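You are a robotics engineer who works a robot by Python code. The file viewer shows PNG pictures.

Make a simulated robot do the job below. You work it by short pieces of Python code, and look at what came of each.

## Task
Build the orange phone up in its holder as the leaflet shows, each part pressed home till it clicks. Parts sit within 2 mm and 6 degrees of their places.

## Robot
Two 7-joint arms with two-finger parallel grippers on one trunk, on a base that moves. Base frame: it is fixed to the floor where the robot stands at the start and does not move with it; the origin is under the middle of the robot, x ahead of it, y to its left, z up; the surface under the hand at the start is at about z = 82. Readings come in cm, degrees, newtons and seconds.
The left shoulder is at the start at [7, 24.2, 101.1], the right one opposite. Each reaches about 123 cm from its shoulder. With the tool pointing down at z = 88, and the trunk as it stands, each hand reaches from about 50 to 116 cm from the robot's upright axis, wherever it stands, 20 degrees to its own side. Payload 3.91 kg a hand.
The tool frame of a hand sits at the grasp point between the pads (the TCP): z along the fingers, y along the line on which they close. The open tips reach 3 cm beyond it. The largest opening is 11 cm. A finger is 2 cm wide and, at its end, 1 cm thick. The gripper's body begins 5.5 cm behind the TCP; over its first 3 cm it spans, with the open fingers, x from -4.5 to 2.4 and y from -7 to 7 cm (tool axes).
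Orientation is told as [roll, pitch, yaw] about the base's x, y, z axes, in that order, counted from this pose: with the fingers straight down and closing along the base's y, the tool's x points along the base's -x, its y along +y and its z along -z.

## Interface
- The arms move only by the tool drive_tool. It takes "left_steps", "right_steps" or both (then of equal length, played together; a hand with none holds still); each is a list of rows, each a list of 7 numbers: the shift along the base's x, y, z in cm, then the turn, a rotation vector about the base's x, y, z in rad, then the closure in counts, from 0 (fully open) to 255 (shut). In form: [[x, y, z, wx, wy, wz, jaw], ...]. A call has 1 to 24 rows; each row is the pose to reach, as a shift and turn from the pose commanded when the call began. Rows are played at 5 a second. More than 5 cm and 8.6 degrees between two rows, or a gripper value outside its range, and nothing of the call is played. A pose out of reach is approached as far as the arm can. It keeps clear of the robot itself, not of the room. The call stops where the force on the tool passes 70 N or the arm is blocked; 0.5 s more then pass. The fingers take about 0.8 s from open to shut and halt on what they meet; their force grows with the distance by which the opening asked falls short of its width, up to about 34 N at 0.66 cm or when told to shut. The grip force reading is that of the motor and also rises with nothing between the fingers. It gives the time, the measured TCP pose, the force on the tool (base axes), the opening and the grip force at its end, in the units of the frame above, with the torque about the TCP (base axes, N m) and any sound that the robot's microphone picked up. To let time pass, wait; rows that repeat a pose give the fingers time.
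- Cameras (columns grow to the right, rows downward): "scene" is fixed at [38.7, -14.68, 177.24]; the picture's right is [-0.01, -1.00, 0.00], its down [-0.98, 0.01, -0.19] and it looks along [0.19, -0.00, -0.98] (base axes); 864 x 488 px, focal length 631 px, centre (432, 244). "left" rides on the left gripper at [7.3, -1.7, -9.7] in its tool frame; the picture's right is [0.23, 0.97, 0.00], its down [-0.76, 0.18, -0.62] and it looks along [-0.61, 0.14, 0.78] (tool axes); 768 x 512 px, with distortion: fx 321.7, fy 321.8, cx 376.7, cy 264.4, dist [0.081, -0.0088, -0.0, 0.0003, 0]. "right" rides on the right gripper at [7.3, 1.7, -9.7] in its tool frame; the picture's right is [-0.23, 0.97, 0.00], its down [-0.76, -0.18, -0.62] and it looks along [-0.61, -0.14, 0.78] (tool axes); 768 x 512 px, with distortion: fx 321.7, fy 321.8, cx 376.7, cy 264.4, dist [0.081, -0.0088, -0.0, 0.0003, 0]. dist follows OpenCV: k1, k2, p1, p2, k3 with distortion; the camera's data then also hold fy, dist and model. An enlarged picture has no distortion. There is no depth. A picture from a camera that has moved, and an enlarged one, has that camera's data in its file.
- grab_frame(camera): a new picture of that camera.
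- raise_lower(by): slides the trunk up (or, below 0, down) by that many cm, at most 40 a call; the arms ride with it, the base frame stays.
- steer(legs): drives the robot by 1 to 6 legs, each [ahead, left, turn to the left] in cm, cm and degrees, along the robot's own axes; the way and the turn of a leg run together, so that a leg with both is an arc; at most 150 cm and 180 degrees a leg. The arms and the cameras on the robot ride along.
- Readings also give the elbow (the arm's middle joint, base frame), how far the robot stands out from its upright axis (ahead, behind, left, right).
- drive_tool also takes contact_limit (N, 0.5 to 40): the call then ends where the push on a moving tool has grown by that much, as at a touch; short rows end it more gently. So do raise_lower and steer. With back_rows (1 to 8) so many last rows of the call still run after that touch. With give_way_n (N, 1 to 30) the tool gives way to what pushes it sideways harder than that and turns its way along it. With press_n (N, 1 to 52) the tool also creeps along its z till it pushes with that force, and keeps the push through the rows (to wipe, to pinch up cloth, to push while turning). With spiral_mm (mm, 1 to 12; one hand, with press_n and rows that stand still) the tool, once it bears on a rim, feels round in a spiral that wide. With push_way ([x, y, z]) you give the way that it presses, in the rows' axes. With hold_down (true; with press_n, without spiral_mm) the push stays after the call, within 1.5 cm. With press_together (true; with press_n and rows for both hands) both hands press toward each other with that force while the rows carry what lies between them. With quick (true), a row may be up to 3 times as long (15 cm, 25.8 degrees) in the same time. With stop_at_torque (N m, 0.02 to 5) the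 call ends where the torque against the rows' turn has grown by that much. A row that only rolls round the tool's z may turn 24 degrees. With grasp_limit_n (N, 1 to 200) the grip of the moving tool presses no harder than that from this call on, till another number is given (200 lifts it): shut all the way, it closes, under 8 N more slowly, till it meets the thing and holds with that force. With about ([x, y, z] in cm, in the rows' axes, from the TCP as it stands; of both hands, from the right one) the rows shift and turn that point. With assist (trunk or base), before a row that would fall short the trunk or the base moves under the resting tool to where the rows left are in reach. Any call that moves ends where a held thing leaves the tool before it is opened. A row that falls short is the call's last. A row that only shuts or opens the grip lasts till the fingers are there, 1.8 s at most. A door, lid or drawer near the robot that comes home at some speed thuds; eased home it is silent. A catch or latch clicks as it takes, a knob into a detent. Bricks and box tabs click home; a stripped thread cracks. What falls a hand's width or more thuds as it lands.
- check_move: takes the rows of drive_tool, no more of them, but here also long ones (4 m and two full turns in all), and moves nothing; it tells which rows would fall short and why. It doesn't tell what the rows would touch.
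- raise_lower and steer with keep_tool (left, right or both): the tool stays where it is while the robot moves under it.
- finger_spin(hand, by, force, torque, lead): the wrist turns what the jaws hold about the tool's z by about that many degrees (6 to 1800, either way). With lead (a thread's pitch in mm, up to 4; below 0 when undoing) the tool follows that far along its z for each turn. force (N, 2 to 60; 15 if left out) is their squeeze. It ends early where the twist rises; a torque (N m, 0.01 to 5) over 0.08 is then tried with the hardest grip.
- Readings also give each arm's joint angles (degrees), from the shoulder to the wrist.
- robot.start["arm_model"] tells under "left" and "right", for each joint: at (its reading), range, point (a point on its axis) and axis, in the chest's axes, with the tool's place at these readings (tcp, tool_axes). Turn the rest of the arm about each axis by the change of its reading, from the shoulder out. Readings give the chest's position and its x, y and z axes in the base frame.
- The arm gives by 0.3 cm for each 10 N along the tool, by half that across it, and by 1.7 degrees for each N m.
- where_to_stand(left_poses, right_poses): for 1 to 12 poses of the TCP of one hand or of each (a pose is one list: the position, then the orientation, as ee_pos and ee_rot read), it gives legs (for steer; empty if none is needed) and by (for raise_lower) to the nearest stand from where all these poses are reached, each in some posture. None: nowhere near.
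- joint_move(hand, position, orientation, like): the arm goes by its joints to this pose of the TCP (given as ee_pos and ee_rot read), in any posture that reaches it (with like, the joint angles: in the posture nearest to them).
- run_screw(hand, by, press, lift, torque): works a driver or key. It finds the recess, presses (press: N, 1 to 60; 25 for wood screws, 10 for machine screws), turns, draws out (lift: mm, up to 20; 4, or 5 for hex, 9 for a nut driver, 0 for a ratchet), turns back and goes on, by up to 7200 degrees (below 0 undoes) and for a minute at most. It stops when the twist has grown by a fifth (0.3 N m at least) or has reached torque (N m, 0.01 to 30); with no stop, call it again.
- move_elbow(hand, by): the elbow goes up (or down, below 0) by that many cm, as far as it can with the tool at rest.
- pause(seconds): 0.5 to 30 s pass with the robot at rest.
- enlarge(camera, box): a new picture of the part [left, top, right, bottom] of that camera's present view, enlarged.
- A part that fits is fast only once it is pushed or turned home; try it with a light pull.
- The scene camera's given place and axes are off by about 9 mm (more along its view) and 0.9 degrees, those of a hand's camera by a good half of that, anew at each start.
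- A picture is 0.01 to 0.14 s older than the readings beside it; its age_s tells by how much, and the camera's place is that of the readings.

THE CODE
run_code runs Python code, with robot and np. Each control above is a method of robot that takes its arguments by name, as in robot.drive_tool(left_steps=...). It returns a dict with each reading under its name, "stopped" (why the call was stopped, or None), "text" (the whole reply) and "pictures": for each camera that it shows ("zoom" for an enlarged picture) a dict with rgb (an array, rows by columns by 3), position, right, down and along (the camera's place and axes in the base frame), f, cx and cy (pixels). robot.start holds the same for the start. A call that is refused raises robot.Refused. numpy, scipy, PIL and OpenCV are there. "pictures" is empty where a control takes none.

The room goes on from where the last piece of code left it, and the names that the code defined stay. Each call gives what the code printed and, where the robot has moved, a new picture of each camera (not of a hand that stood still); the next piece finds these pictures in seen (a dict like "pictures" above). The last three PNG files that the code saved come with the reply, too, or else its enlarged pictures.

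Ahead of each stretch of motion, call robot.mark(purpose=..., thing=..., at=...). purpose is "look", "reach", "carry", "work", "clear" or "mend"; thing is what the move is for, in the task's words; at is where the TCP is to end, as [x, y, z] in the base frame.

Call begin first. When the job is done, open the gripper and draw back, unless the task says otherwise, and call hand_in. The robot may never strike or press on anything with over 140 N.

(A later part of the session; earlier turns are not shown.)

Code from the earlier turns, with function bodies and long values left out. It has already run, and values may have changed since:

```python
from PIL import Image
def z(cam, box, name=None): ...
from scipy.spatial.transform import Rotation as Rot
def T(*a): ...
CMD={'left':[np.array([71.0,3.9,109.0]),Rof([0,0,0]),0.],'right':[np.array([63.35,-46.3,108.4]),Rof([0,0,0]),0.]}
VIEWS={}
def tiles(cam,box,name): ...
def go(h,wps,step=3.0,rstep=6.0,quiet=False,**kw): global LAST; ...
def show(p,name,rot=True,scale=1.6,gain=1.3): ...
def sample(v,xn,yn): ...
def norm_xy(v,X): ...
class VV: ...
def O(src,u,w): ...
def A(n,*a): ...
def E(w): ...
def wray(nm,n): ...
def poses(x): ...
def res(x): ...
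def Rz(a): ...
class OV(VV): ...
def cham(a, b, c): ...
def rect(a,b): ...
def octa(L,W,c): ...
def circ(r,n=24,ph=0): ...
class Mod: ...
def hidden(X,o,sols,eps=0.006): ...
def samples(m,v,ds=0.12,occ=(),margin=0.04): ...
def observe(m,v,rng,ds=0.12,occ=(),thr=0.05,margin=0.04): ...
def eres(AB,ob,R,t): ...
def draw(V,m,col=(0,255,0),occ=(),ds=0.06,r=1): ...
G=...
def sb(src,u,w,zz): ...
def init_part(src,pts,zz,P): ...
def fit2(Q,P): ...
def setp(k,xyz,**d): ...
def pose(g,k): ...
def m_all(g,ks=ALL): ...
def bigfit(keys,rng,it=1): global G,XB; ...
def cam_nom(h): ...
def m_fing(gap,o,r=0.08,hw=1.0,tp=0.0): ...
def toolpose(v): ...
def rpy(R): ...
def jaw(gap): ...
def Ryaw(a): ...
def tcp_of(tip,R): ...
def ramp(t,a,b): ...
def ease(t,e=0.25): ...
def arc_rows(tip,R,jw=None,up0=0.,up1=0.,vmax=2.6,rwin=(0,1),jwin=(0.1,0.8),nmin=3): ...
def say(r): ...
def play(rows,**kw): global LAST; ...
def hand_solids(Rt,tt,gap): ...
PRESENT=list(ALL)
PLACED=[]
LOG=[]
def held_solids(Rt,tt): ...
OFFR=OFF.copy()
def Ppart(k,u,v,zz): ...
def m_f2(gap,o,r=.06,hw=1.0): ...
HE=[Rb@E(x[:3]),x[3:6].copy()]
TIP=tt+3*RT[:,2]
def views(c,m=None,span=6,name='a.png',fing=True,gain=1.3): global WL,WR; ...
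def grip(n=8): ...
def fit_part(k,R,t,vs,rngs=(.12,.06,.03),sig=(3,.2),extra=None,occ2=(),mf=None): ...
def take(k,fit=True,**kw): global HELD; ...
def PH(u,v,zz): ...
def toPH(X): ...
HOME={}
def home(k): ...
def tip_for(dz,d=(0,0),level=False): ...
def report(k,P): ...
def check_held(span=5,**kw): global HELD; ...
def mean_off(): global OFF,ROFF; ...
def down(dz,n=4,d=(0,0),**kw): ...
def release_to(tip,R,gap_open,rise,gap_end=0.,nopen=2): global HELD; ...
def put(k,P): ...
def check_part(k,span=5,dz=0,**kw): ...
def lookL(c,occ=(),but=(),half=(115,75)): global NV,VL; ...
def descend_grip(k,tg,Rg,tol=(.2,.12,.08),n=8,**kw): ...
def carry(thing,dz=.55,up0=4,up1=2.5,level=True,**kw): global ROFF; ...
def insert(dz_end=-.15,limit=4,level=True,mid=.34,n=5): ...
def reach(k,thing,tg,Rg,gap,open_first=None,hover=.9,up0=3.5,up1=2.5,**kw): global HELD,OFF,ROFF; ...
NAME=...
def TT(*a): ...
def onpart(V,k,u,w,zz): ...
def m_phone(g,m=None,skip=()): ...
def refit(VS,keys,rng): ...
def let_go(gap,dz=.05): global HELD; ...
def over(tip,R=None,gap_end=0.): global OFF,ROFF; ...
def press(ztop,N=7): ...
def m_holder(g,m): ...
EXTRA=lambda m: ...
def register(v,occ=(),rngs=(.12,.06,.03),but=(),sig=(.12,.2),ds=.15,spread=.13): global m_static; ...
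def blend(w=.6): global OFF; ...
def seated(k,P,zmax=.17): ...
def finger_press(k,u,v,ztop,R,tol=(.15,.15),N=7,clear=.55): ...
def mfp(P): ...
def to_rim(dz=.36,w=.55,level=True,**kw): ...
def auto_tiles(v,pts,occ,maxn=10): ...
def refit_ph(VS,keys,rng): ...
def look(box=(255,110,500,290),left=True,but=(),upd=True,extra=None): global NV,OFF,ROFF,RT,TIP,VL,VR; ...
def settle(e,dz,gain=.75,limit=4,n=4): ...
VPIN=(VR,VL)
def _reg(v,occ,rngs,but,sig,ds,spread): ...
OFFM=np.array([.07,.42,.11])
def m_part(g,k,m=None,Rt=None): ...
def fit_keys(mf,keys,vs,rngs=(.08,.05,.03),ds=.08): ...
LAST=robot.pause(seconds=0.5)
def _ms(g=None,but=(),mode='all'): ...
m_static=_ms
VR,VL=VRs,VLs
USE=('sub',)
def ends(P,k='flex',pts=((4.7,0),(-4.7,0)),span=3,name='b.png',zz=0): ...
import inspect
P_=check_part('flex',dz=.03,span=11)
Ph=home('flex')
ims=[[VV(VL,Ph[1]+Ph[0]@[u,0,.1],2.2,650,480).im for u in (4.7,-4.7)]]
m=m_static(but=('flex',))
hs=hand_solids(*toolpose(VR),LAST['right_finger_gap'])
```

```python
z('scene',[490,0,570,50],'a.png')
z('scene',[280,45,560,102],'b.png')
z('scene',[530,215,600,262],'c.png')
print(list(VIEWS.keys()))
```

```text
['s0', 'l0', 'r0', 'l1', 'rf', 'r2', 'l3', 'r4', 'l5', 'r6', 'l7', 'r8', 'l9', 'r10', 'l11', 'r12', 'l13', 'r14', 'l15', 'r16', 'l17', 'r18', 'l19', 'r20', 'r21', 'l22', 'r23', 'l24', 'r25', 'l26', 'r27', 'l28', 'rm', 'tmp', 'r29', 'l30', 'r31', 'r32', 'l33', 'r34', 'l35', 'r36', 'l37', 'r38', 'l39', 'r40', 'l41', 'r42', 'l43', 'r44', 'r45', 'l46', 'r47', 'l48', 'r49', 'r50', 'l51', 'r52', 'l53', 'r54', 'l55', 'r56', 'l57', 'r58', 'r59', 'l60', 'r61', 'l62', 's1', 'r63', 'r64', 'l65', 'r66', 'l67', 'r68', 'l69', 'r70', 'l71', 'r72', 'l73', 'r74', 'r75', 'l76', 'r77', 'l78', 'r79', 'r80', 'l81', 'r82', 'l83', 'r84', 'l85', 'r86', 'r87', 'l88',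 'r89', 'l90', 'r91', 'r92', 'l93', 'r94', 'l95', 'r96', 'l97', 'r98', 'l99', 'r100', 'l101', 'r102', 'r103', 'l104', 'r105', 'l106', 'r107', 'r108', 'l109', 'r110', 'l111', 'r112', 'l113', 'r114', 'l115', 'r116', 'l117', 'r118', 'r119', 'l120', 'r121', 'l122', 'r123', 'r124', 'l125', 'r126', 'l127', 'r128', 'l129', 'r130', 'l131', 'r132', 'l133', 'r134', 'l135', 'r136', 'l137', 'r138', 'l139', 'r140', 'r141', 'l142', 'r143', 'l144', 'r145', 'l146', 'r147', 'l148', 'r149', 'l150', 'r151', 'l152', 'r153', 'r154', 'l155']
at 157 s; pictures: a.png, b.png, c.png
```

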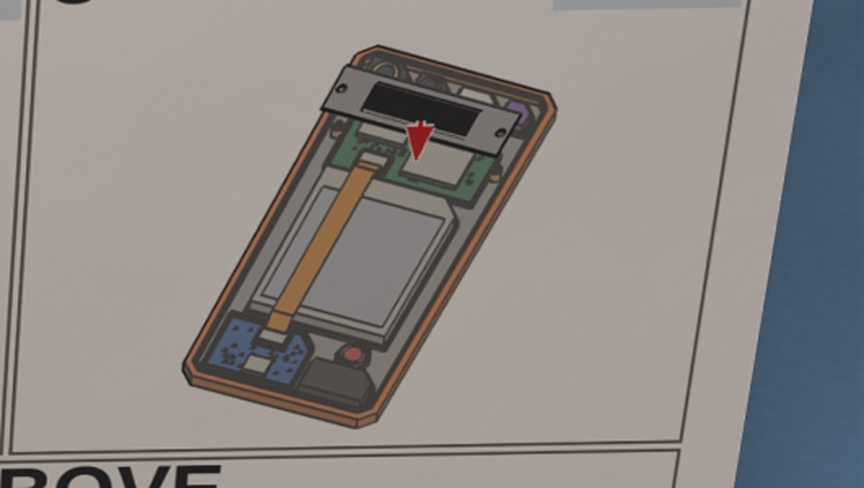

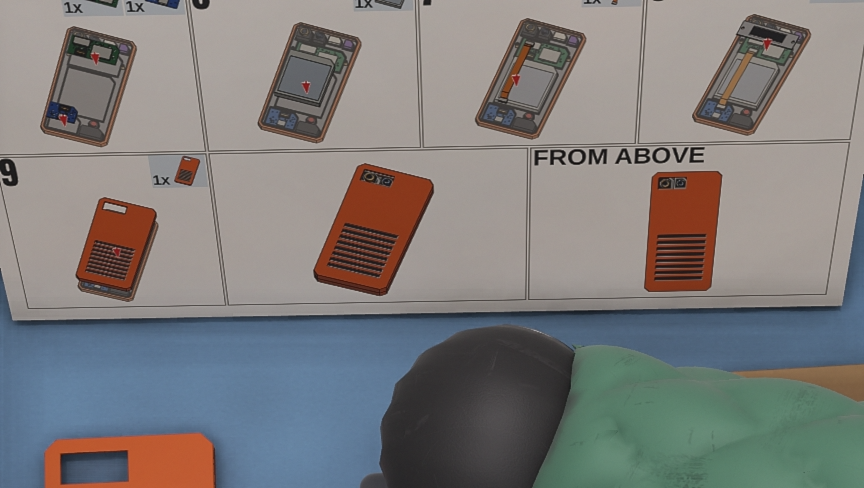

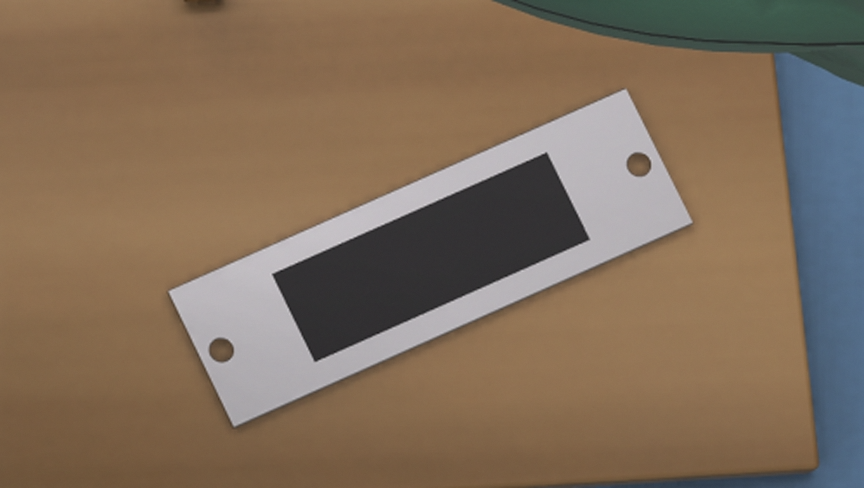

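```python
def covered(v,X):
    if 'R' not in v: return False,0
    X=np.atleast_2d(X);d=((X-v['t'])@v['R'])[:,2]
    if (d<3).any(): return False,0
    try: ok=sample(v,*norm_xy(v,X))[1]
    except Exception: return False,0
    if 'gap' in v: ok=ok&~hidden(X,v['t'],hand_solids(*toolpose(v),v['gap']))
    return ok.all(),np.linalg.norm(X-v['t'],axis=1).mean()
for nm,X in [('sh',np.array([Ppart('sh',u,w,.1) for u in(-1,1) for w in(-3.6,3.6)])),('pinL',np.array([PH(4.545+a,3.36+b,G['zf']+.7) for a in(-.3,.3) for b in(-.3,.3)])),('pinR',np.array([PH(4.545+a,-3.36+b,G['zf']+.7) for a in(-.3,.3) for b in(-.3,.3)]))]:
    out=[]
    for n,v in VIEWS.items():
        ok,d=covered(v,X)
        if ok and (n[0]!='l' or n in('l1','l0','l155','l152','l3')): out.append((n,round(d,1),(v['t']-X.mean(0)).round(0).tolist()))
    print(nm,out)
print([ [k for k,v in VIEWS.items() if v is w] for w in VPIN] if isinstance(VPIN[0],dict) else VPIN)
```

```text
sh [('s0', np.float64(96.7), [-17.0, 20.0, 93.0]), ('l1', np.float64(61.1), [-12.0, 53.0, 27.0]), ('r89', np.float64(16.1), [-5.0, 3.0, 14.0]), ('r91', np.float64(15.5), [-5.0, 3.0, 14.0]), ('r92', np.float64(15.5), [-5.0, 3.0, 14.0])]
pinL [('s0', np.float64(96.0), [-30.0, -1.0, 91.0]), ('l0', np.float64(38.2), [-4.0, 16.0, 34.0]), ('r0', np.float64(48.1), [-12.0, -31.0, 35.0]), ('l1', np.float64(48.0), [-24.0, 32.0, 26.0]), ('l3', np.float64(48.0), [-24.0, 32.0, 26.0]), ('r8', np.float64(17.0), [2.0, -9.0, 14.0]), ('r10', np.float64(16.5), [2.0, -9.0, 14.0]), ('r12', np.float64(16.5), [2.0, -9.0, 13.0]), ('r14', np.float64(16.9), [2.0, -9.0, 14.0]), ('r16', np.float64(16.7), [2.0, -9.0, 14.0]), ('r23', np.float64(17.9), [2.0, -11.0, 14.0]), ('r25', np.float64(17.6), [2.0, -11.0, 14.0]), ('r34', np.float64(18.6), [2.0, -12.0, 14.0]), ('r36',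 np.float64(18.6), [2.0, -12.0, 14.0]), ('r38', np.float64(18.6), [2.0, -12.0, 14.0]), ('r40', np.float64(18.6), [2.0, -12.0, 14.0]), ('r42', np.float64(18.6), [2.0, -12.0, 14.0]), ('r44', np.float64(18.9), [2.0, -12.0, 14.0]), ('r45', np.float64(18.5), [2.0, -12.0, 14.0]), ('r52', np.float64(15.6), [-4.0, -5.0, 14.0]), ('r54', np.float64(15.2), [-4.0, -5.0, 14.0]), ('r56', np.float64(15.2), [-4.0, -5.0, 14.0]), ('r58', np.float64(15.8), [-5.0, -5.0, 14.0]), ('r59', np.float64(15.3), [-5.0, -5.0, 14.0]), ('s1', np.float64(96.0), [-30.0, -1.0, 91.0]), ('r66', np.float64(22.3), [-11.0, -14.0, 14.0]), ('r68', np.float64(22.0), [-11.0, -14.0, 14.0]), ('r70', np.float64(21.8), [-11.0, -14.0, 13.0]), ('r72', np.float64(21.8), [-11.0, -14.0, 13.0]), ('r74', np.float64(22.2), [-11.0, -14.0, 14.0]), ('r75', np.float64(22.0), [-11.0, -14.0, 13.0]), ('r82', np.float64(23.3), [-12.0, -14.0, 14.0]), ('r86', np.float64(23.2), [-12.0, -14.0, 14.0]), ('r110', np.float64(14.7), [1.0, 4.0, 14.0]), ('r112', np.float64(14.4), [1.0, 3.0, 14.0]), ('r114', np.float64(13.9), [1.0, 3.0, 13.0]), ('r116', np.float64(13.7), [1.0, 3.0, 13.0]), ('r118', np.float64(14.5), [1.0, 5.0, 14.0]), ('r119', np.float64(14.1), [1.0, 5.0, 13.0]), ('r134', np.float64(18.2), [-7.0, 11.0, 13.0]), ('r136', np.float64(18.2), [-7.0, 11.0, 13.0]), ('r138', np.float64(18.2), [-7.0, 11.0, 13.0]), ('r140', np.float64(17.7), [-7.0, 11.0, 12.0]), ('r141', np.float64(17.7), [-7.0, 11.0, 12.0]), ('l152', np.float64(48.0), [-24.0, 32.0, 26.0]), ('l155', np.float64(48.1), [-25.0, 32.0, 26.0])]
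pinR [('s0', np.float64(96.2), [-30.0, 6.0, 91.0]), ('r0', np.float64(44.2), [-13.0, -24.0, 35.0]), ('l1', np.float64(52.9), [-25.0, 39.0, 26.0]), ('r2', np.float64(20.5), [-13.0, -8.0, 14.0]), ('l3', np.float64(52.9), [-25.0, 39.0, 26.0]), ('r4', np.float64(19.5), [-13.0, -8.0, 12.0]), ('r6', np.float64(19.5), [-13.0, -8.0, 12.0]), ('r8', np.float64(14.4), [2.0, -3.0, 14.0]), ('r10', np.float64(13.9), [2.0, -3.0, 14.0]), ('r12', np.float64(13.8), [2.0, -3.0, 13.0]), ('r14', np.float64(14.5), [2.0, -2.0, 14.0]), ('r16', np.float64(14.4), [2.0, -2.0, 14.0]), ('r23', np.float64(14.8), [2.0, -4.0, 14.0]), ('r25', np.float64(14.4), [2.0, -4.0, 14.0]), ('r34', np.float64(15.0), [2.0, -6.0, 14.0]), ('r36', np.float64(15.0), [2.0, -6.0, 14.0]), ('r38', np.float64(14.9), [2.0, -6.0, 14.0]), ('r40', np.float64(14.9), [2.0, -6.0, 14.0]), ('r42', np.float64(14.9), [2.0, -6.0, 14.0]), ('r44', np.float64(15.3), [2.0, -6.0, 14.0]), ('r45', np.float64(14.8), [2.0, -6.0, 14.0]), ('r52', np.float64(14.9), [-5.0, 1.0, 14.0]), ('r54', np.float64(14.4), [-4.0, 1.0, 14.0]), ('r56', np.float64(14.4), [-4.0, 1.0, 14.0]), ('r58', np.float64(15.3), [-5.0, 2.0, 14.0]), ('r59', np.float64(14.8), [-5.0, 2.0, 14.0]), ('r61', np.float64(16.7), [-5.0, -9.0, 13.0]), ('s1', np.float64(96.2), [-30.0, 6.0, 91.0]), ('r63', np.float64(16.0), [-6.0, -9.0, 12.0]), ('r64', np.float64(16.1), [-5.0, -9.0, 12.0]), ('r75', np.float64(18.7), [-11.0, -7.0, 13.0]), ('r82', np.float64(20.3), [-13.0, -7.0, 14.0]), ('r84', np.float64(19.8), [-13.0, -7.0, 14.0]), ('r86', np.float64(20.2), [-12.0, -7.0, 14.0]), ('r87', np.float64(19.8), [-12.0, -7.0, 14.0]), ('r110', np.float64(17.6), [0.0, 10.0, 14.0]), ('r112', np.float64(17.2), [0.0, 10.0, 14.0]), ('r114', np.float64(16.9), [0.0, 10.0, 13.0]), ('r116', np.float64(16.7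), [0.0, 10.0, 13.0]), ('r128', np.float64(20.0), [-13.0, 4.0, 14.0]), ('r134', np.float64(23.0), [-7.0, 18.0, 13.0]), ('r136', np.float64(23.0), [-7.0, 18.0, 13.0]), ('r138', np.float64(23.0), [-8.0, 18.0, 13.0]), ('r140', np.float64(22.5), [-8.0, 18.0, 12.0]), ('r141', np.float64(22.6), [-7.0, 18.0, 12.0]), ('l152', np.float64(53.0), [-25.0, 39.0, 26.0]), ('l155', np.float64(53.0), [-25.0, 39.0, 26.0])]
[['r116'], ['l117']]
at 157 s; pictures: none, as the robot has not moved
```

```python
ims=[]
for vv,names in((3.36,['r12','r59','r116','l155']),(-3.36,['r36','r64','r116','l155'])):
    ims.append(np.hstack([VV(VIEWS[n],PH(4.545,vv,G['zf']+.6),1.5,380,420).im for n in names]))
Image.fromarray(np.vstack(ims)).save('a.png')
V=VV(VIEWS['r91'],Ppart('sh',0,0,.1),9,1500,800);V.save('b.png')
V=VV(VIEWS['l1'],Ppart('sh',0,0,.1),8,1200,500);V.save('c.png')
```

```text
at 157 s; pictures: a.png, b.png, c.png
```

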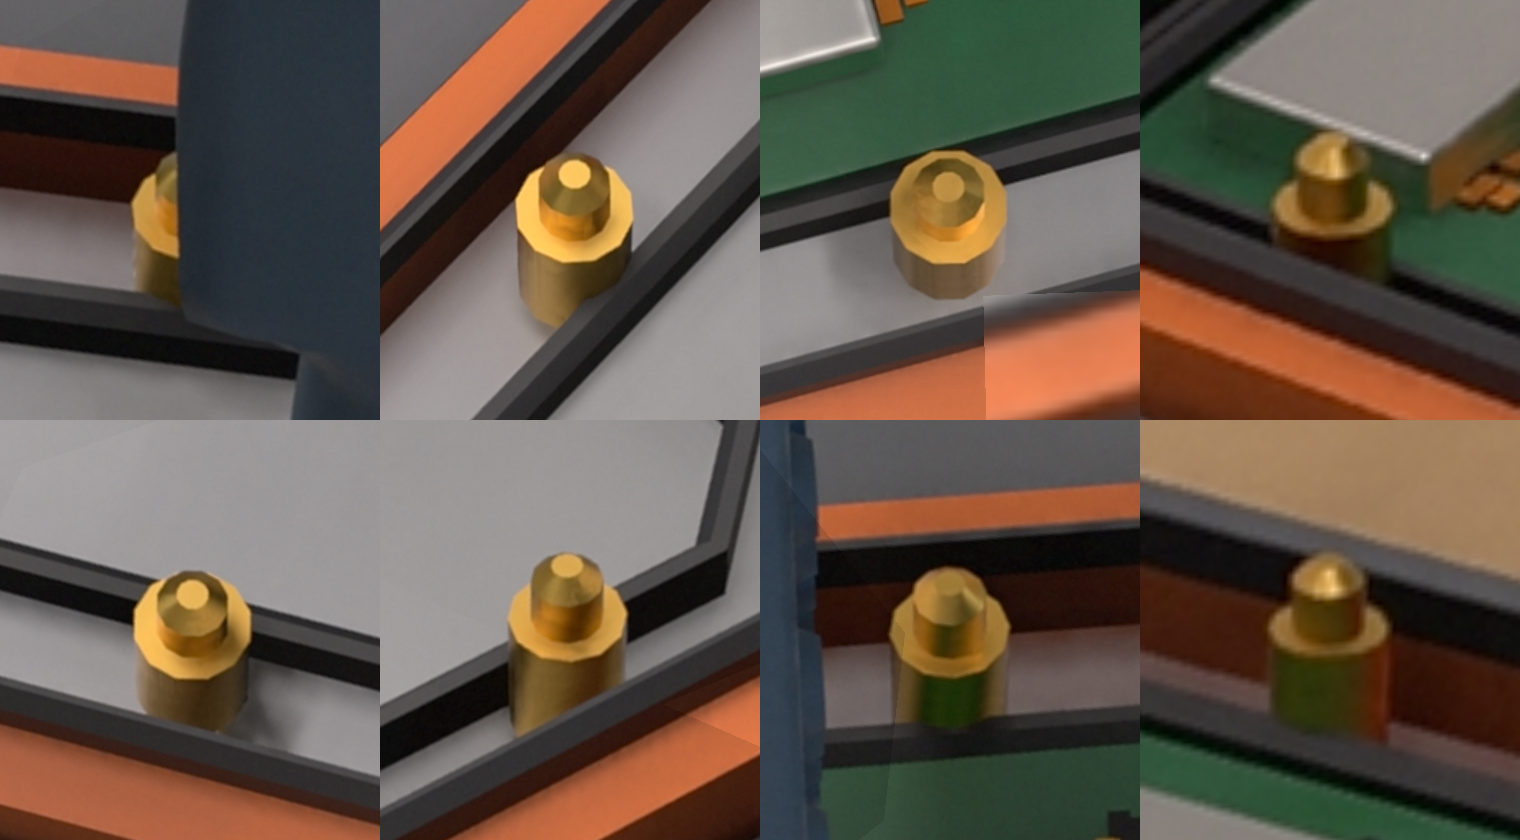

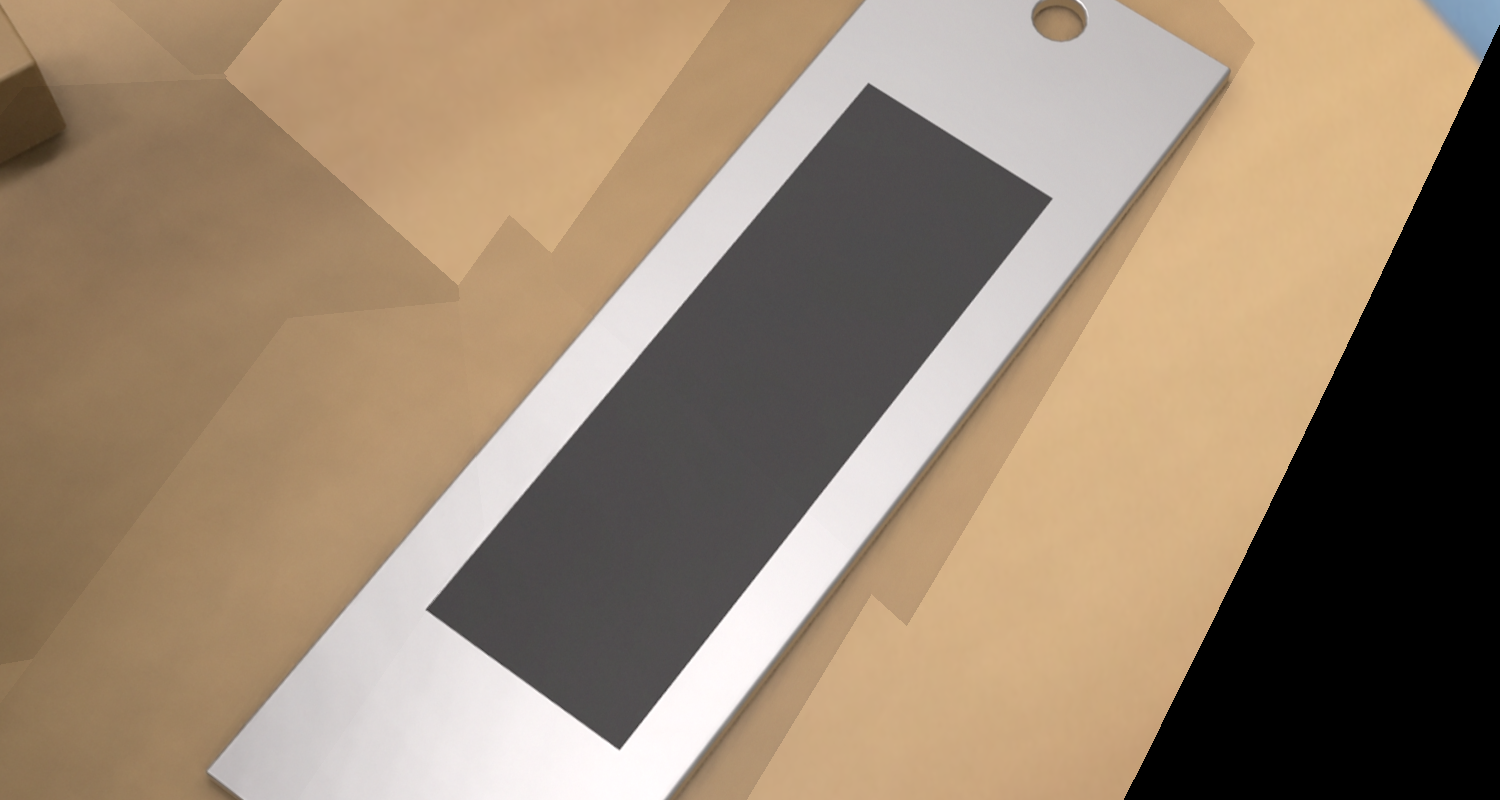

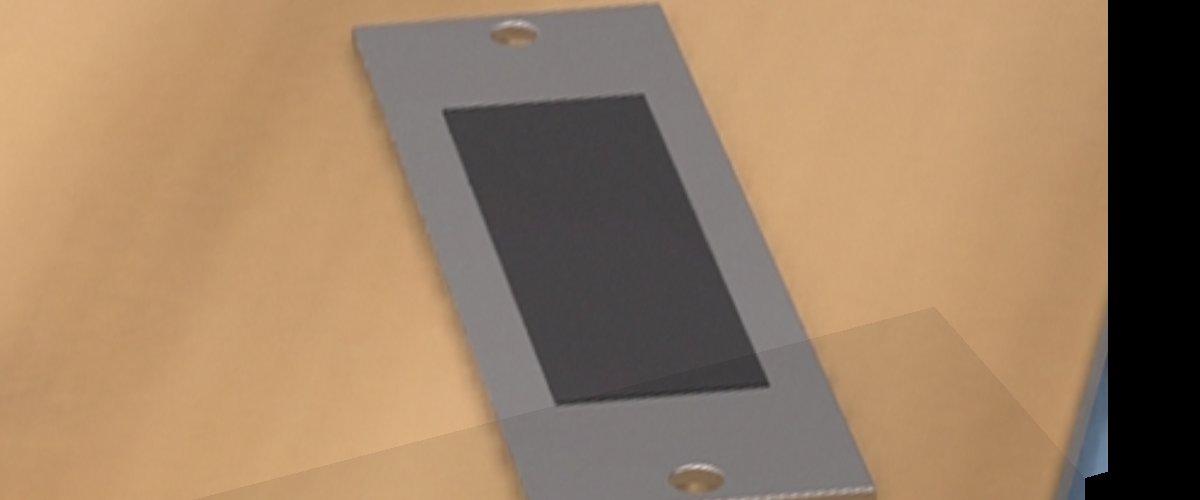

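```python
_mp4=m_part
G.update(sh_hv=3.36,sh_hr=.17,sh_pa=1.4,sh_pb=4.4,sh_h=.12,sh_a=2.2,sh_b=7.3,sh_ph=.005)
def m_part(g,k,m=None,Rt=None):
    if k!='sh': return _mp4(g,k,m,Rt)
    m=(m or Mod()).at(*(Rt or pose(g,k)));h=g['sh_h'];P=rect(g['sh_a'],g['sh_b']);m.ring(P,h,-1);m.solid(P,0,h)
    if SHB: m.ring(P,0,1)
    m.ring(rect(g['sh_pa'],g['sh_pb']),h+g['sh_ph'])
    for s_ in(1,-1): m.ring(circ(g['sh_hr'],12)+[0,s_*g['sh_hv']],h+.001,1)
    return m
SHB=True
vs=[VIEWS[n] for n in('r89','r91','r92','l1','s0')]
fit_keys(lambda g:m_part(g,'sh'),['sh_x','sh_y','sh_yaw','sh_a','sh_b','sh_h','sh_hv','sh_hr','sh_pa','sh_pb'],vs,rngs=(.1,.06,.03),ds=.05)
ims=[np.hstack([draw(VV(VIEWS[n],Ppart('sh',0,w,.1),3.2,500,450),m_part(G,'sh'),ds=.1).im for n in('r91','l1','s0')]) for w in(2.9,-2.9)]
Image.fromarray(np.vstack(ims)).save('a.png')
G.update(pin_uL=4.545,pin_vL=3.36,pin_uR=4.545,pin_vR=-3.36,pin_rc=.23,pin_zc=.62,pin_rt=.06,pin_zt=.92)
def m_pins(g,m=None):
    m=(m or Mod()).at(Rz(g['pyaw']),PH(0,0,g['zf']))
    for s in 'LR':
        c=[g['pin_u'+s],g['pin_v'+s]]
        m.ring(circ(g['pin_rc'],12)+c,g['pin_zc']);m.solid(circ(g['pin_rc'],12)+c,0,g['pin_zc']);m.solid(circ(.15,12)+c,g['pin_zc'],g['pin_zt']-.07)
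        m.ring(circ(g['pin_rt'],8)+c,g['pin_zt'])
    return m
for names in(['r110','r112','r114','r116','r119','r134','r138','l155','l117'],['r52','r54','r58','r59','r36','r64','r87','l3']):
    fit_keys(m_pins,['pin_uL','pin_vL','pin_uR','pin_vR','pin_rc','pin_zc','pin_rt','pin_zt'],[VIEWS[n] for n in names],rngs=(.05,.03,.02),ds=.03)
ims=[]
for vv,names in((3.36,['r54','r59','r116','l155']),(-3.36,['r36','r64','r116','l155'])):
    ims.append(np.hstack([draw(VV(VIEWS[n],PH(4.545,vv,G['zf']+.6),1.2,380,420),m_pins(G),ds=.04).im for n in names]))
Image.fromarray(np.vstack(ims)).save('b.png')
```

```text
[(311, 0.032), (320, 0.038), (320, 0.029), (320, 0.078), (316, 0.06)] {'sh_x': 55.876, 'sh_y': -34.85, 'sh_yaw': 23.285, 'sh_a': 2.136, 'sh_b': 7.319, 'sh_h': 0.141, 'sh_hv': 3.345, 'sh_hr': 0.193, 'sh_pa': 1.409, 'sh_pb': 4.407}
[(99, 0.02), (99, 0.017), (116, 0.014), (115, 0.012), (39, 0.078), (98, 0.103), (109, 0.015), (106, 0.062), (54, 0.047)] {'pin_uL': 4.551, 'pin_vL': 3.348, 'pin_uR': 4.547, 'pin_vR': -3.352, 'pin_rc': 0.237, 'pin_zc': 0.616, 'pin_rt': 0.063, 'pin_zt': 0.923}
[(119, 0.009), (119, 0.013), (116, 0.007), (113, 0.006), (113, 0.016), (41, 0.08), (83, 0.02), (96, 0.048)] {'pin_uL': 4.55, 'pin_vL': 3.344, 'pin_uR': 4.55, 'pin_vR': -3.345, 'pin_rc': 0.236, 'pin_zc': 0.617, 'pin_rt': 0.062, 'pin_zt': 0.92}
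at 157 s; pictures: a.png, b.png
```

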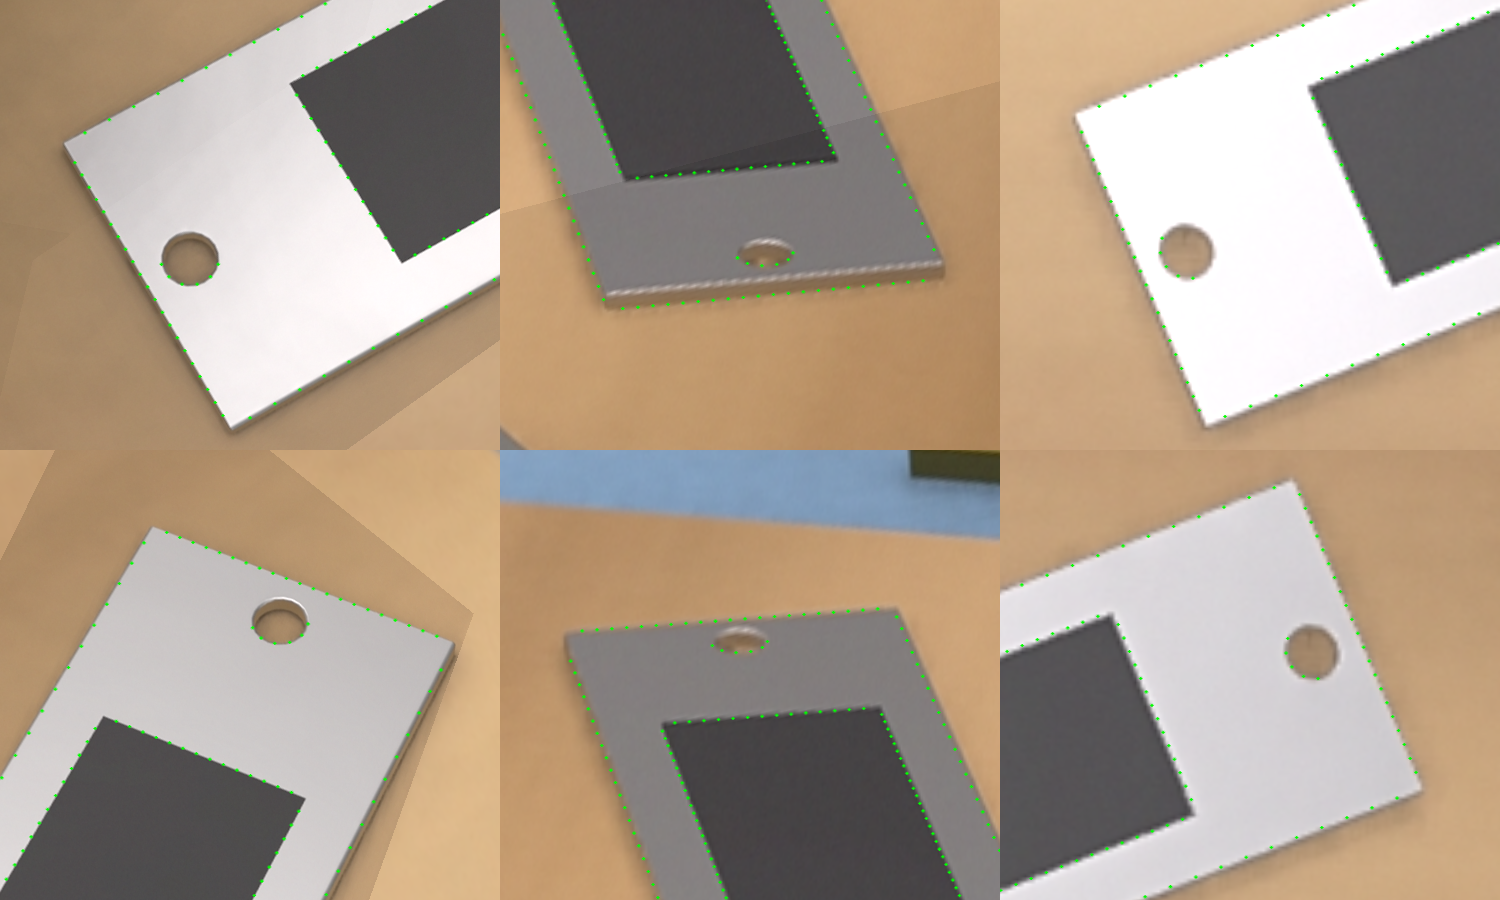

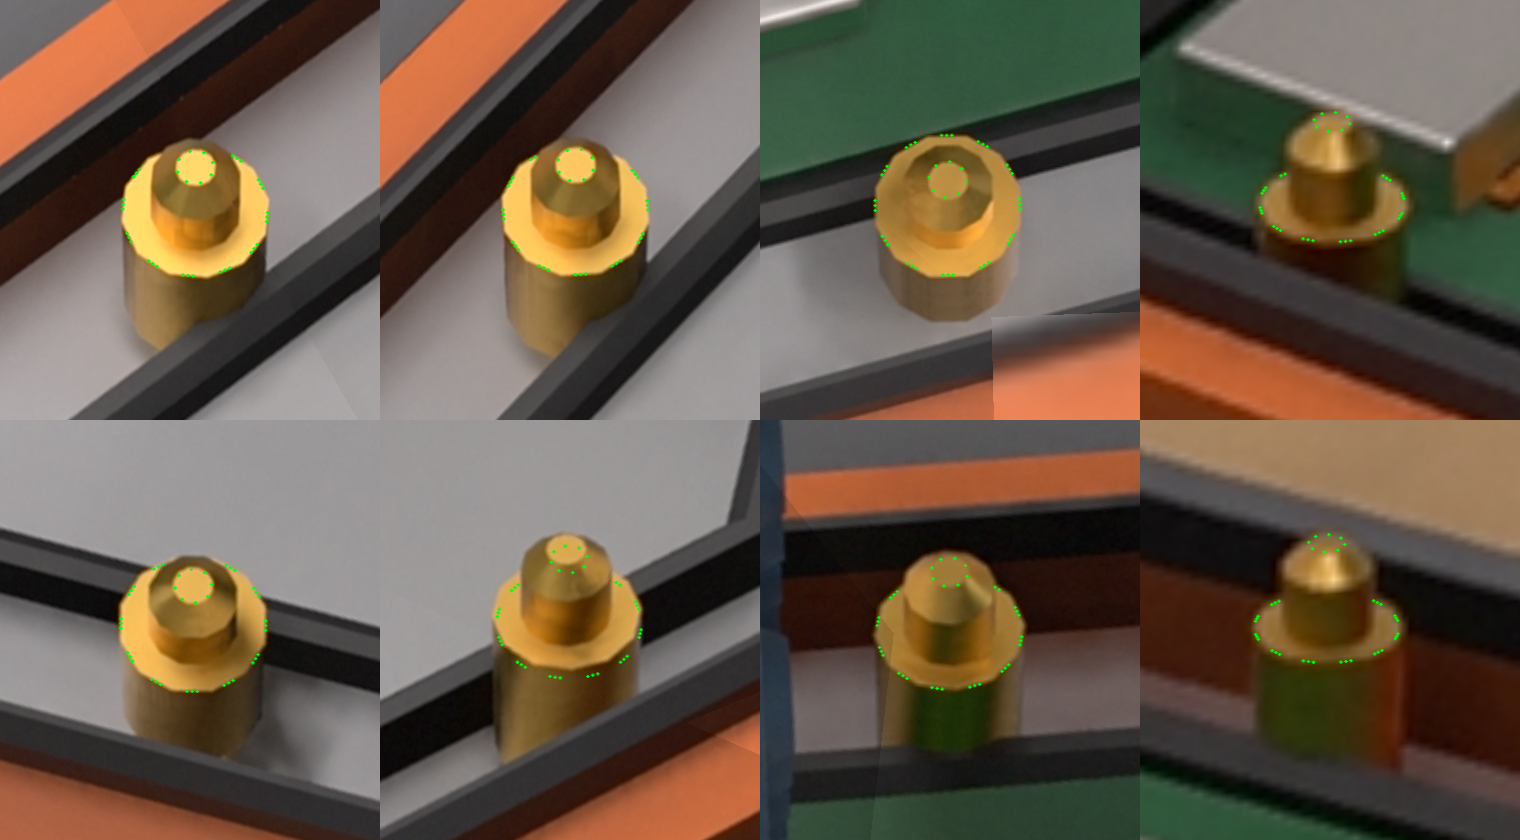

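```python
G.update(pin_uL=4.55,pin_uR=4.55,pin_vL=3.35,pin_vR=-3.35,pin_zc=.62,pin_zt=.92,sh_hv=3.35)
HOME['sh']=(Rz(G['pyaw']),PH(4.55,0,G['zf']+.62))
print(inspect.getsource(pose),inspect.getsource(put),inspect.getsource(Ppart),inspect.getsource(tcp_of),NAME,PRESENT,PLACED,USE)
MODE='table';OFF=OFFM.copy()
Rg=Ryaw(G['sh_yaw']-90);tg=Ppart('sh',0,-.9,0.0);print(tg)
reach('sh',NAME['sh'],tg,Rg,3.1,hover=.8,up0=3.5,up1=3)
```

```text
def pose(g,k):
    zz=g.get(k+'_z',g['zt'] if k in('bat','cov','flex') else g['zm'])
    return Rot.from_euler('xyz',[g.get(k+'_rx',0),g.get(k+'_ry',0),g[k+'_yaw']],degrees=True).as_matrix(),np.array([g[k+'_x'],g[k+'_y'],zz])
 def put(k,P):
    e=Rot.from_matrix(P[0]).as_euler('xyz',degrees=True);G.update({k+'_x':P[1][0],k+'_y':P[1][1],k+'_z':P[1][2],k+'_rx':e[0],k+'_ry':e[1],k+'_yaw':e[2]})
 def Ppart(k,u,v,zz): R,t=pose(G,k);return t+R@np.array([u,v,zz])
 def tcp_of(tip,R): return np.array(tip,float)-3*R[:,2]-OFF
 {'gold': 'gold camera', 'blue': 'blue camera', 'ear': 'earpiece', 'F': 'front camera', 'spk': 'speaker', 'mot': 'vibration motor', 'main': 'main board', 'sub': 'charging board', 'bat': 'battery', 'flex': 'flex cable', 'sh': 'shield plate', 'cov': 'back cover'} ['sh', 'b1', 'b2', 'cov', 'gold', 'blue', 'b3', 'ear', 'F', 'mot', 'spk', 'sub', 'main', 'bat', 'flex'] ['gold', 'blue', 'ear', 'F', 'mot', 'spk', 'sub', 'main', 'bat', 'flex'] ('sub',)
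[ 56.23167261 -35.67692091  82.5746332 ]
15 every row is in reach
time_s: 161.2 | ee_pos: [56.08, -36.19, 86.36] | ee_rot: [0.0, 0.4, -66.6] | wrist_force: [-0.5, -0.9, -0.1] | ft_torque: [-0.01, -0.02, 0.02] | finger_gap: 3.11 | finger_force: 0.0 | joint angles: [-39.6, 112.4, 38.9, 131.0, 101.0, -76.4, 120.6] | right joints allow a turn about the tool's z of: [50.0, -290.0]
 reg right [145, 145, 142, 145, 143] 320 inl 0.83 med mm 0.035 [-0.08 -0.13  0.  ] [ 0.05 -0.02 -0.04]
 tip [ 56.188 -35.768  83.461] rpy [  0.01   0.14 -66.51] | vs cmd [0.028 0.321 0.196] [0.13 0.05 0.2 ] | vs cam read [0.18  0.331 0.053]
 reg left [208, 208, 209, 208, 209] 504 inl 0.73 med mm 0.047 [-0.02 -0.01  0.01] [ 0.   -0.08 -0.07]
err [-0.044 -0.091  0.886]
at 161 s; pictures: scene, right, b.png
```

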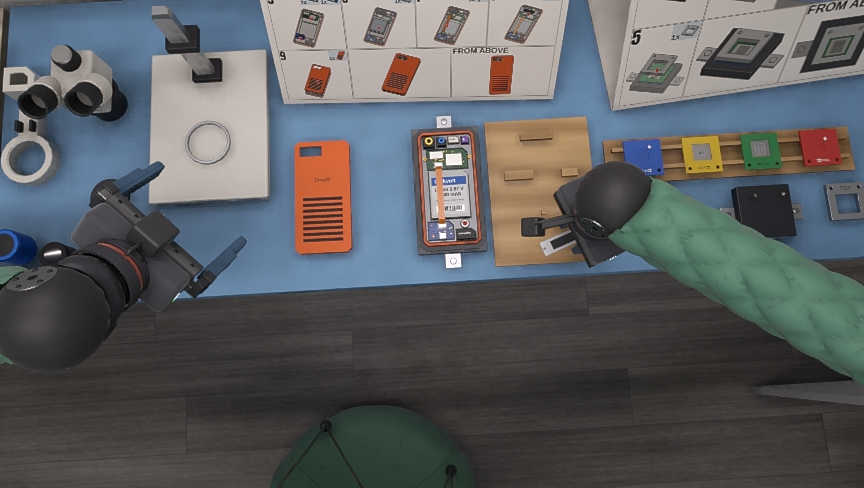

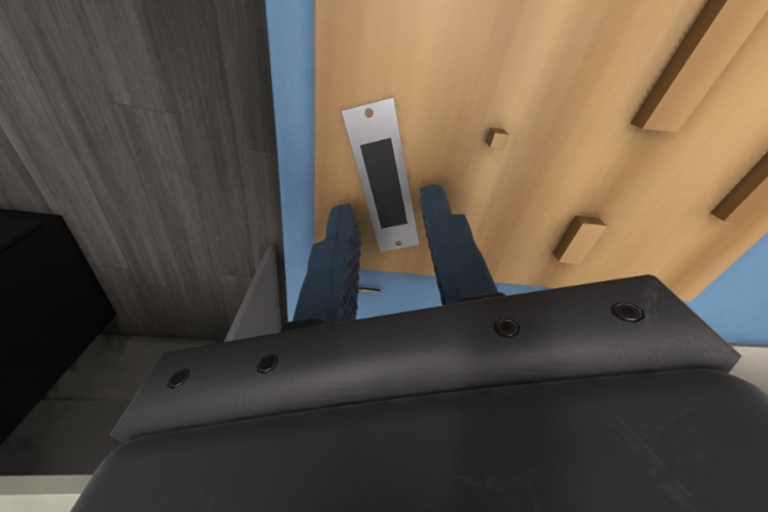

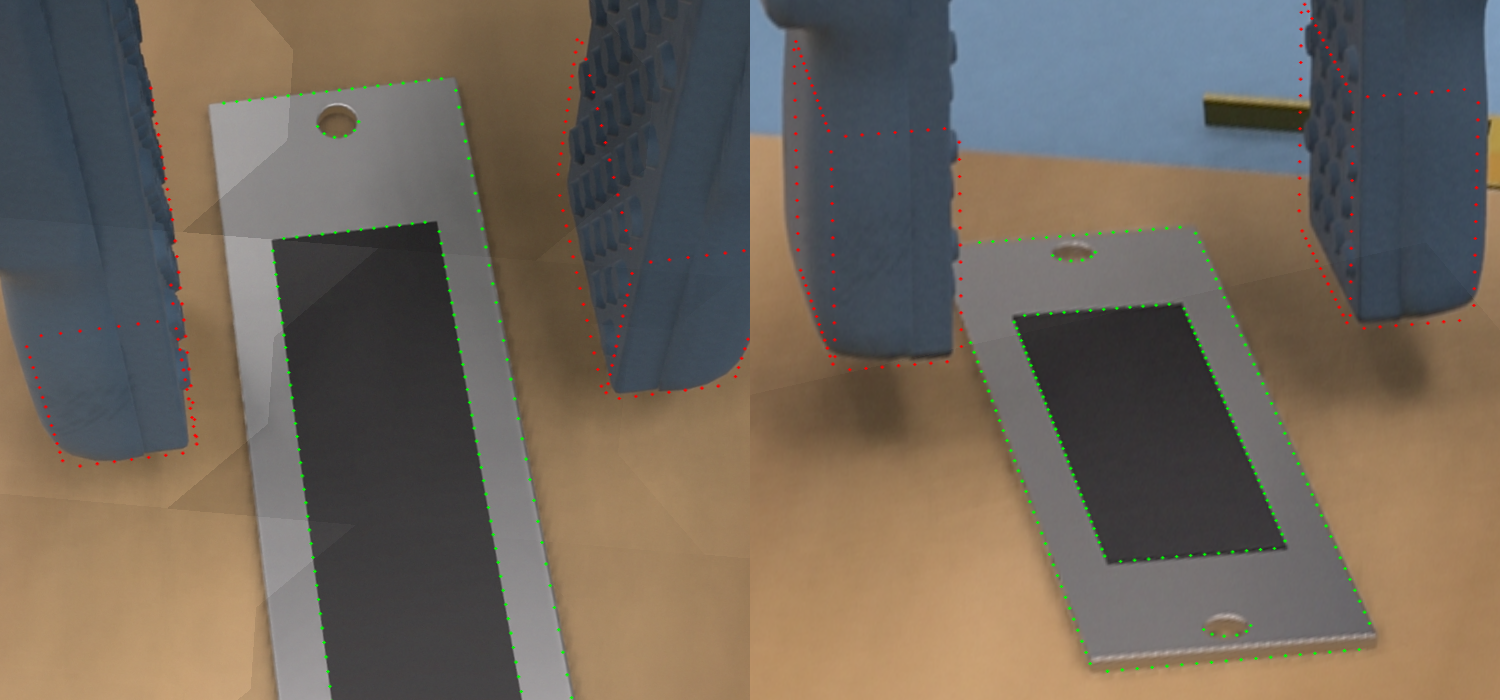

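```python
blend(.6)
play(arc_rows(tg+[0,0,-.06],Rg,nmin=5),contact_limit=5);look(left=False);e=(TIP-tg)@Rg;print(' err in tool axes',e.round(3),LAST['stopped'])
Fz=LAST['right_wrist_force'][2];print(Fz)
if abs(e[0])<.25 and abs(e[1])<.15 and -.04<e[2] and Fz<7:
    grip(11);look(but=('sh',));P_=take('sh');views(P_[1]+[0,0,.3],m_part(G,'sh',Rt=P_),span=7,fing=False)
    print(P_[1],Rot.from_matrix(P_[0]).as_euler('xyz',degrees=True))
else:
    lookL(TIP);views(tg,m_static())
```

```text
time_s: 163.0 | ee_pos: [56.16, -36.15, 85.45] | ee_rot: [-0.3, -0.1, -67.1] | wrist_force: [0.4, -1.7, 2.1] | ft_torque: [0.03, -0.07, -0.06] | finger_gap: 3.09 | finger_force: 0.1 | joint angles: [-40.2, 113.0, 38.3, 131.0, 100.2, -75.6, 121.6] | right joints allow a turn about the tool's z of: [50.0, -290.0] | stopped in row 5 (right hand): the force on the tool changed by as much as was asked; the commanded pose now lies on the row's line, as far along as the tool got
 reg right [133, 134, 112, 133, 132] 297 inl 0.81 med mm 0.044 [-0.13 -0.03  0.16] [ 0.02 -0.01  0.09]
 tip [ 56.263 -35.691  82.602] rpy [ -0.18  -0.28 -66.98] | vs cmd [0.105 0.476 0.152] [-0.19  0.1  -0.06] | vs cam read [0.159 0.338 0.178]
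 err in tool axes [-0.025  0.023 -0.028] stopped in row 5 (right hand): the force on the tool changed by as much as was asked; the commanded pose now lies on the row's line, as far along as the tool got
2.1
time_s: 164.4 | ee_pos: [56.17, -36.18, 85.44] | ee_rot: [0.0, 0.1, -67.1] | wrist_force: [0.1, -0.7, 2.1] | mean force: [0.18, 0.0, 1.97] | ft_torque: [-0.02, -0.04, 0.03] | finger_gap: 2.15 | finger_force: 9.2 | joint angles: [-40.2, 112.8, 38.3, 131.0, 100.3, -75.4, 121.4] | right joints allow a turn about the tool's z of: [50.0, -290.0]
 reg right [2, 24, 22, 2, 15] 168 inl 0.78 med mm 0.033 [-0.02 -0.07  0.03] [ 0.4   0.15 -0.03]
 tip [ 56.715 -35.483  82.578] rpy [  0.02   0.06 -66.96] | vs cmd [0.555 0.663 0.128] [ 0.2   0.06 -0.04] | vs cam read [0.541 0.503 0.061]
 reg left [76, 75, 79, 75, 79] 115 inl 0.86 med mm 0.011 [-0.01  0.02 -0.04] [ 0.01 -0.01 -0.  ]
 fit sh [('right', 80, 217, 0.066), ('left', 233, 255, 0.079)] moved [-0.38  0.95 -0.22] [-0.011  0.027 -0.011] sd [0.18 0.4  0.13] [0.004 0.004 0.005]
 in tool [ 0.94  -0.525  3.015]
[ 55.86304218 -34.82353848  82.56373351] [ 0.02697201  1.02176079 23.06099978]
at 164 s; pictures: scene, right, a.png
```

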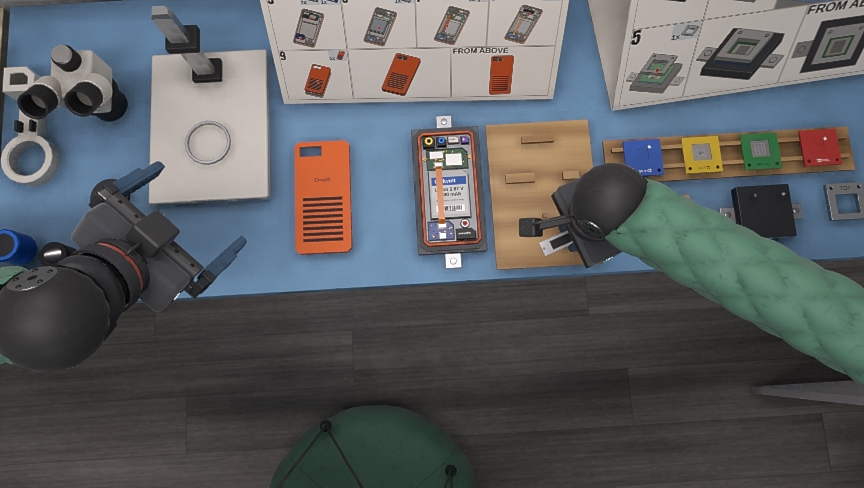

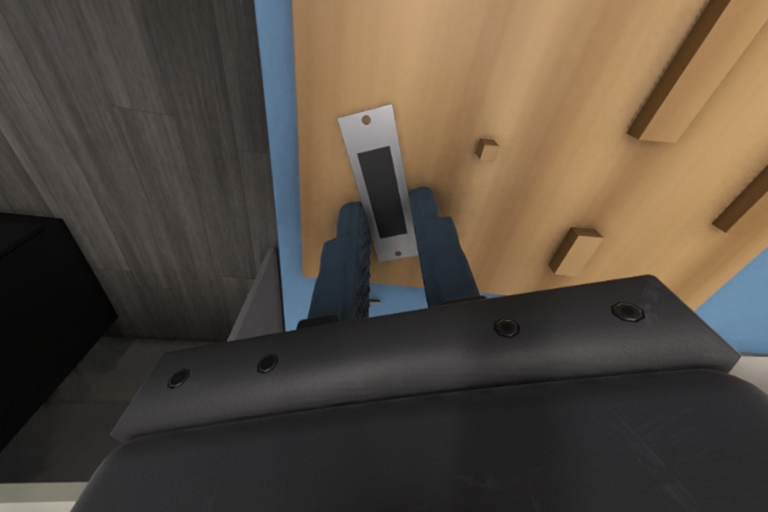

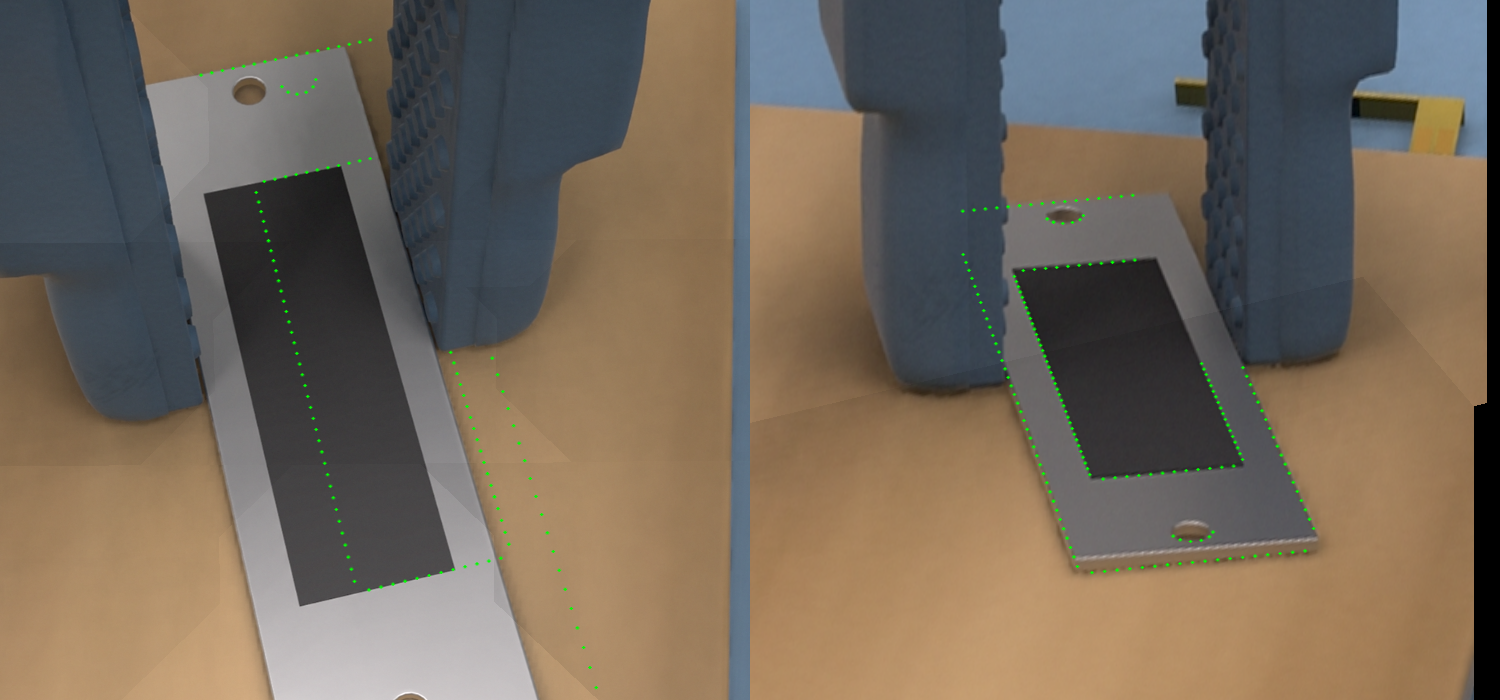

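```python
OFFR[:]=(OFFR-.15*np.array([.541,.503,.061]))/.85;print(OFFR);LOG.pop()
Rr,tr=VR['tool_read'];VR['R']=Rr@HE[0];VR['t']=tr+np.array([.15,.34,.11])+Rr@HE[1]
RT,tt=toolpose(VR);TIP=tt+3*RT[:,2];print(TIP,rpy(RT))
VL['R'],VL['t']=VIEWS[[k for k in VIEWS if k[0]=='l'][-2]]['R'],VIEWS[[k for k in VIEWS if k[0]=='l'][-2]]['t']
Pr=fit_part('sh',*pose(G,'sh'),[VR],rngs=(.2,.1,.05,.03),sig=(.5,.2));Pl=fit_part('sh',*pose(G,'sh'),[VL],rngs=(.1,.05,.03),sig=(.5,.05))
HELD=['sh',RT.T@Pr[0],RT.T@(Pr[1]-tt)];print(HELD[2],Rot.from_matrix(Pr[0]).as_euler('xyz',degrees=True))
views(Pr[1]+[0,0,.3],m_part(G,'sh',Rt=Pr),span=7,fing=False)
```

```text
[0.12367311 0.35829573 0.08784805]
[ 56.31957321 -35.64496815  82.62719433] [ -0.04357583   0.11087164 -66.99539794]
 fit sh [('right', 231, 249, 0.028)] moved [-0.13  0.19 -0.27] [0.072 0.058 0.008] sd [0.22 0.29 0.06] [0.002 0.008 0.02 ]
 fit sh [('left', 255, 260, 0.049)] moved [ 0.69  0.55 -0.47] [0.039 0.015 0.003] sd [0.14 0.28 0.11] [0.01  0.043 0.022]
[ 0.92963597 -0.00941003  3.04625102] [-0.04924709  0.22598488 23.01692261]
at 164 s; pictures: a.png
```

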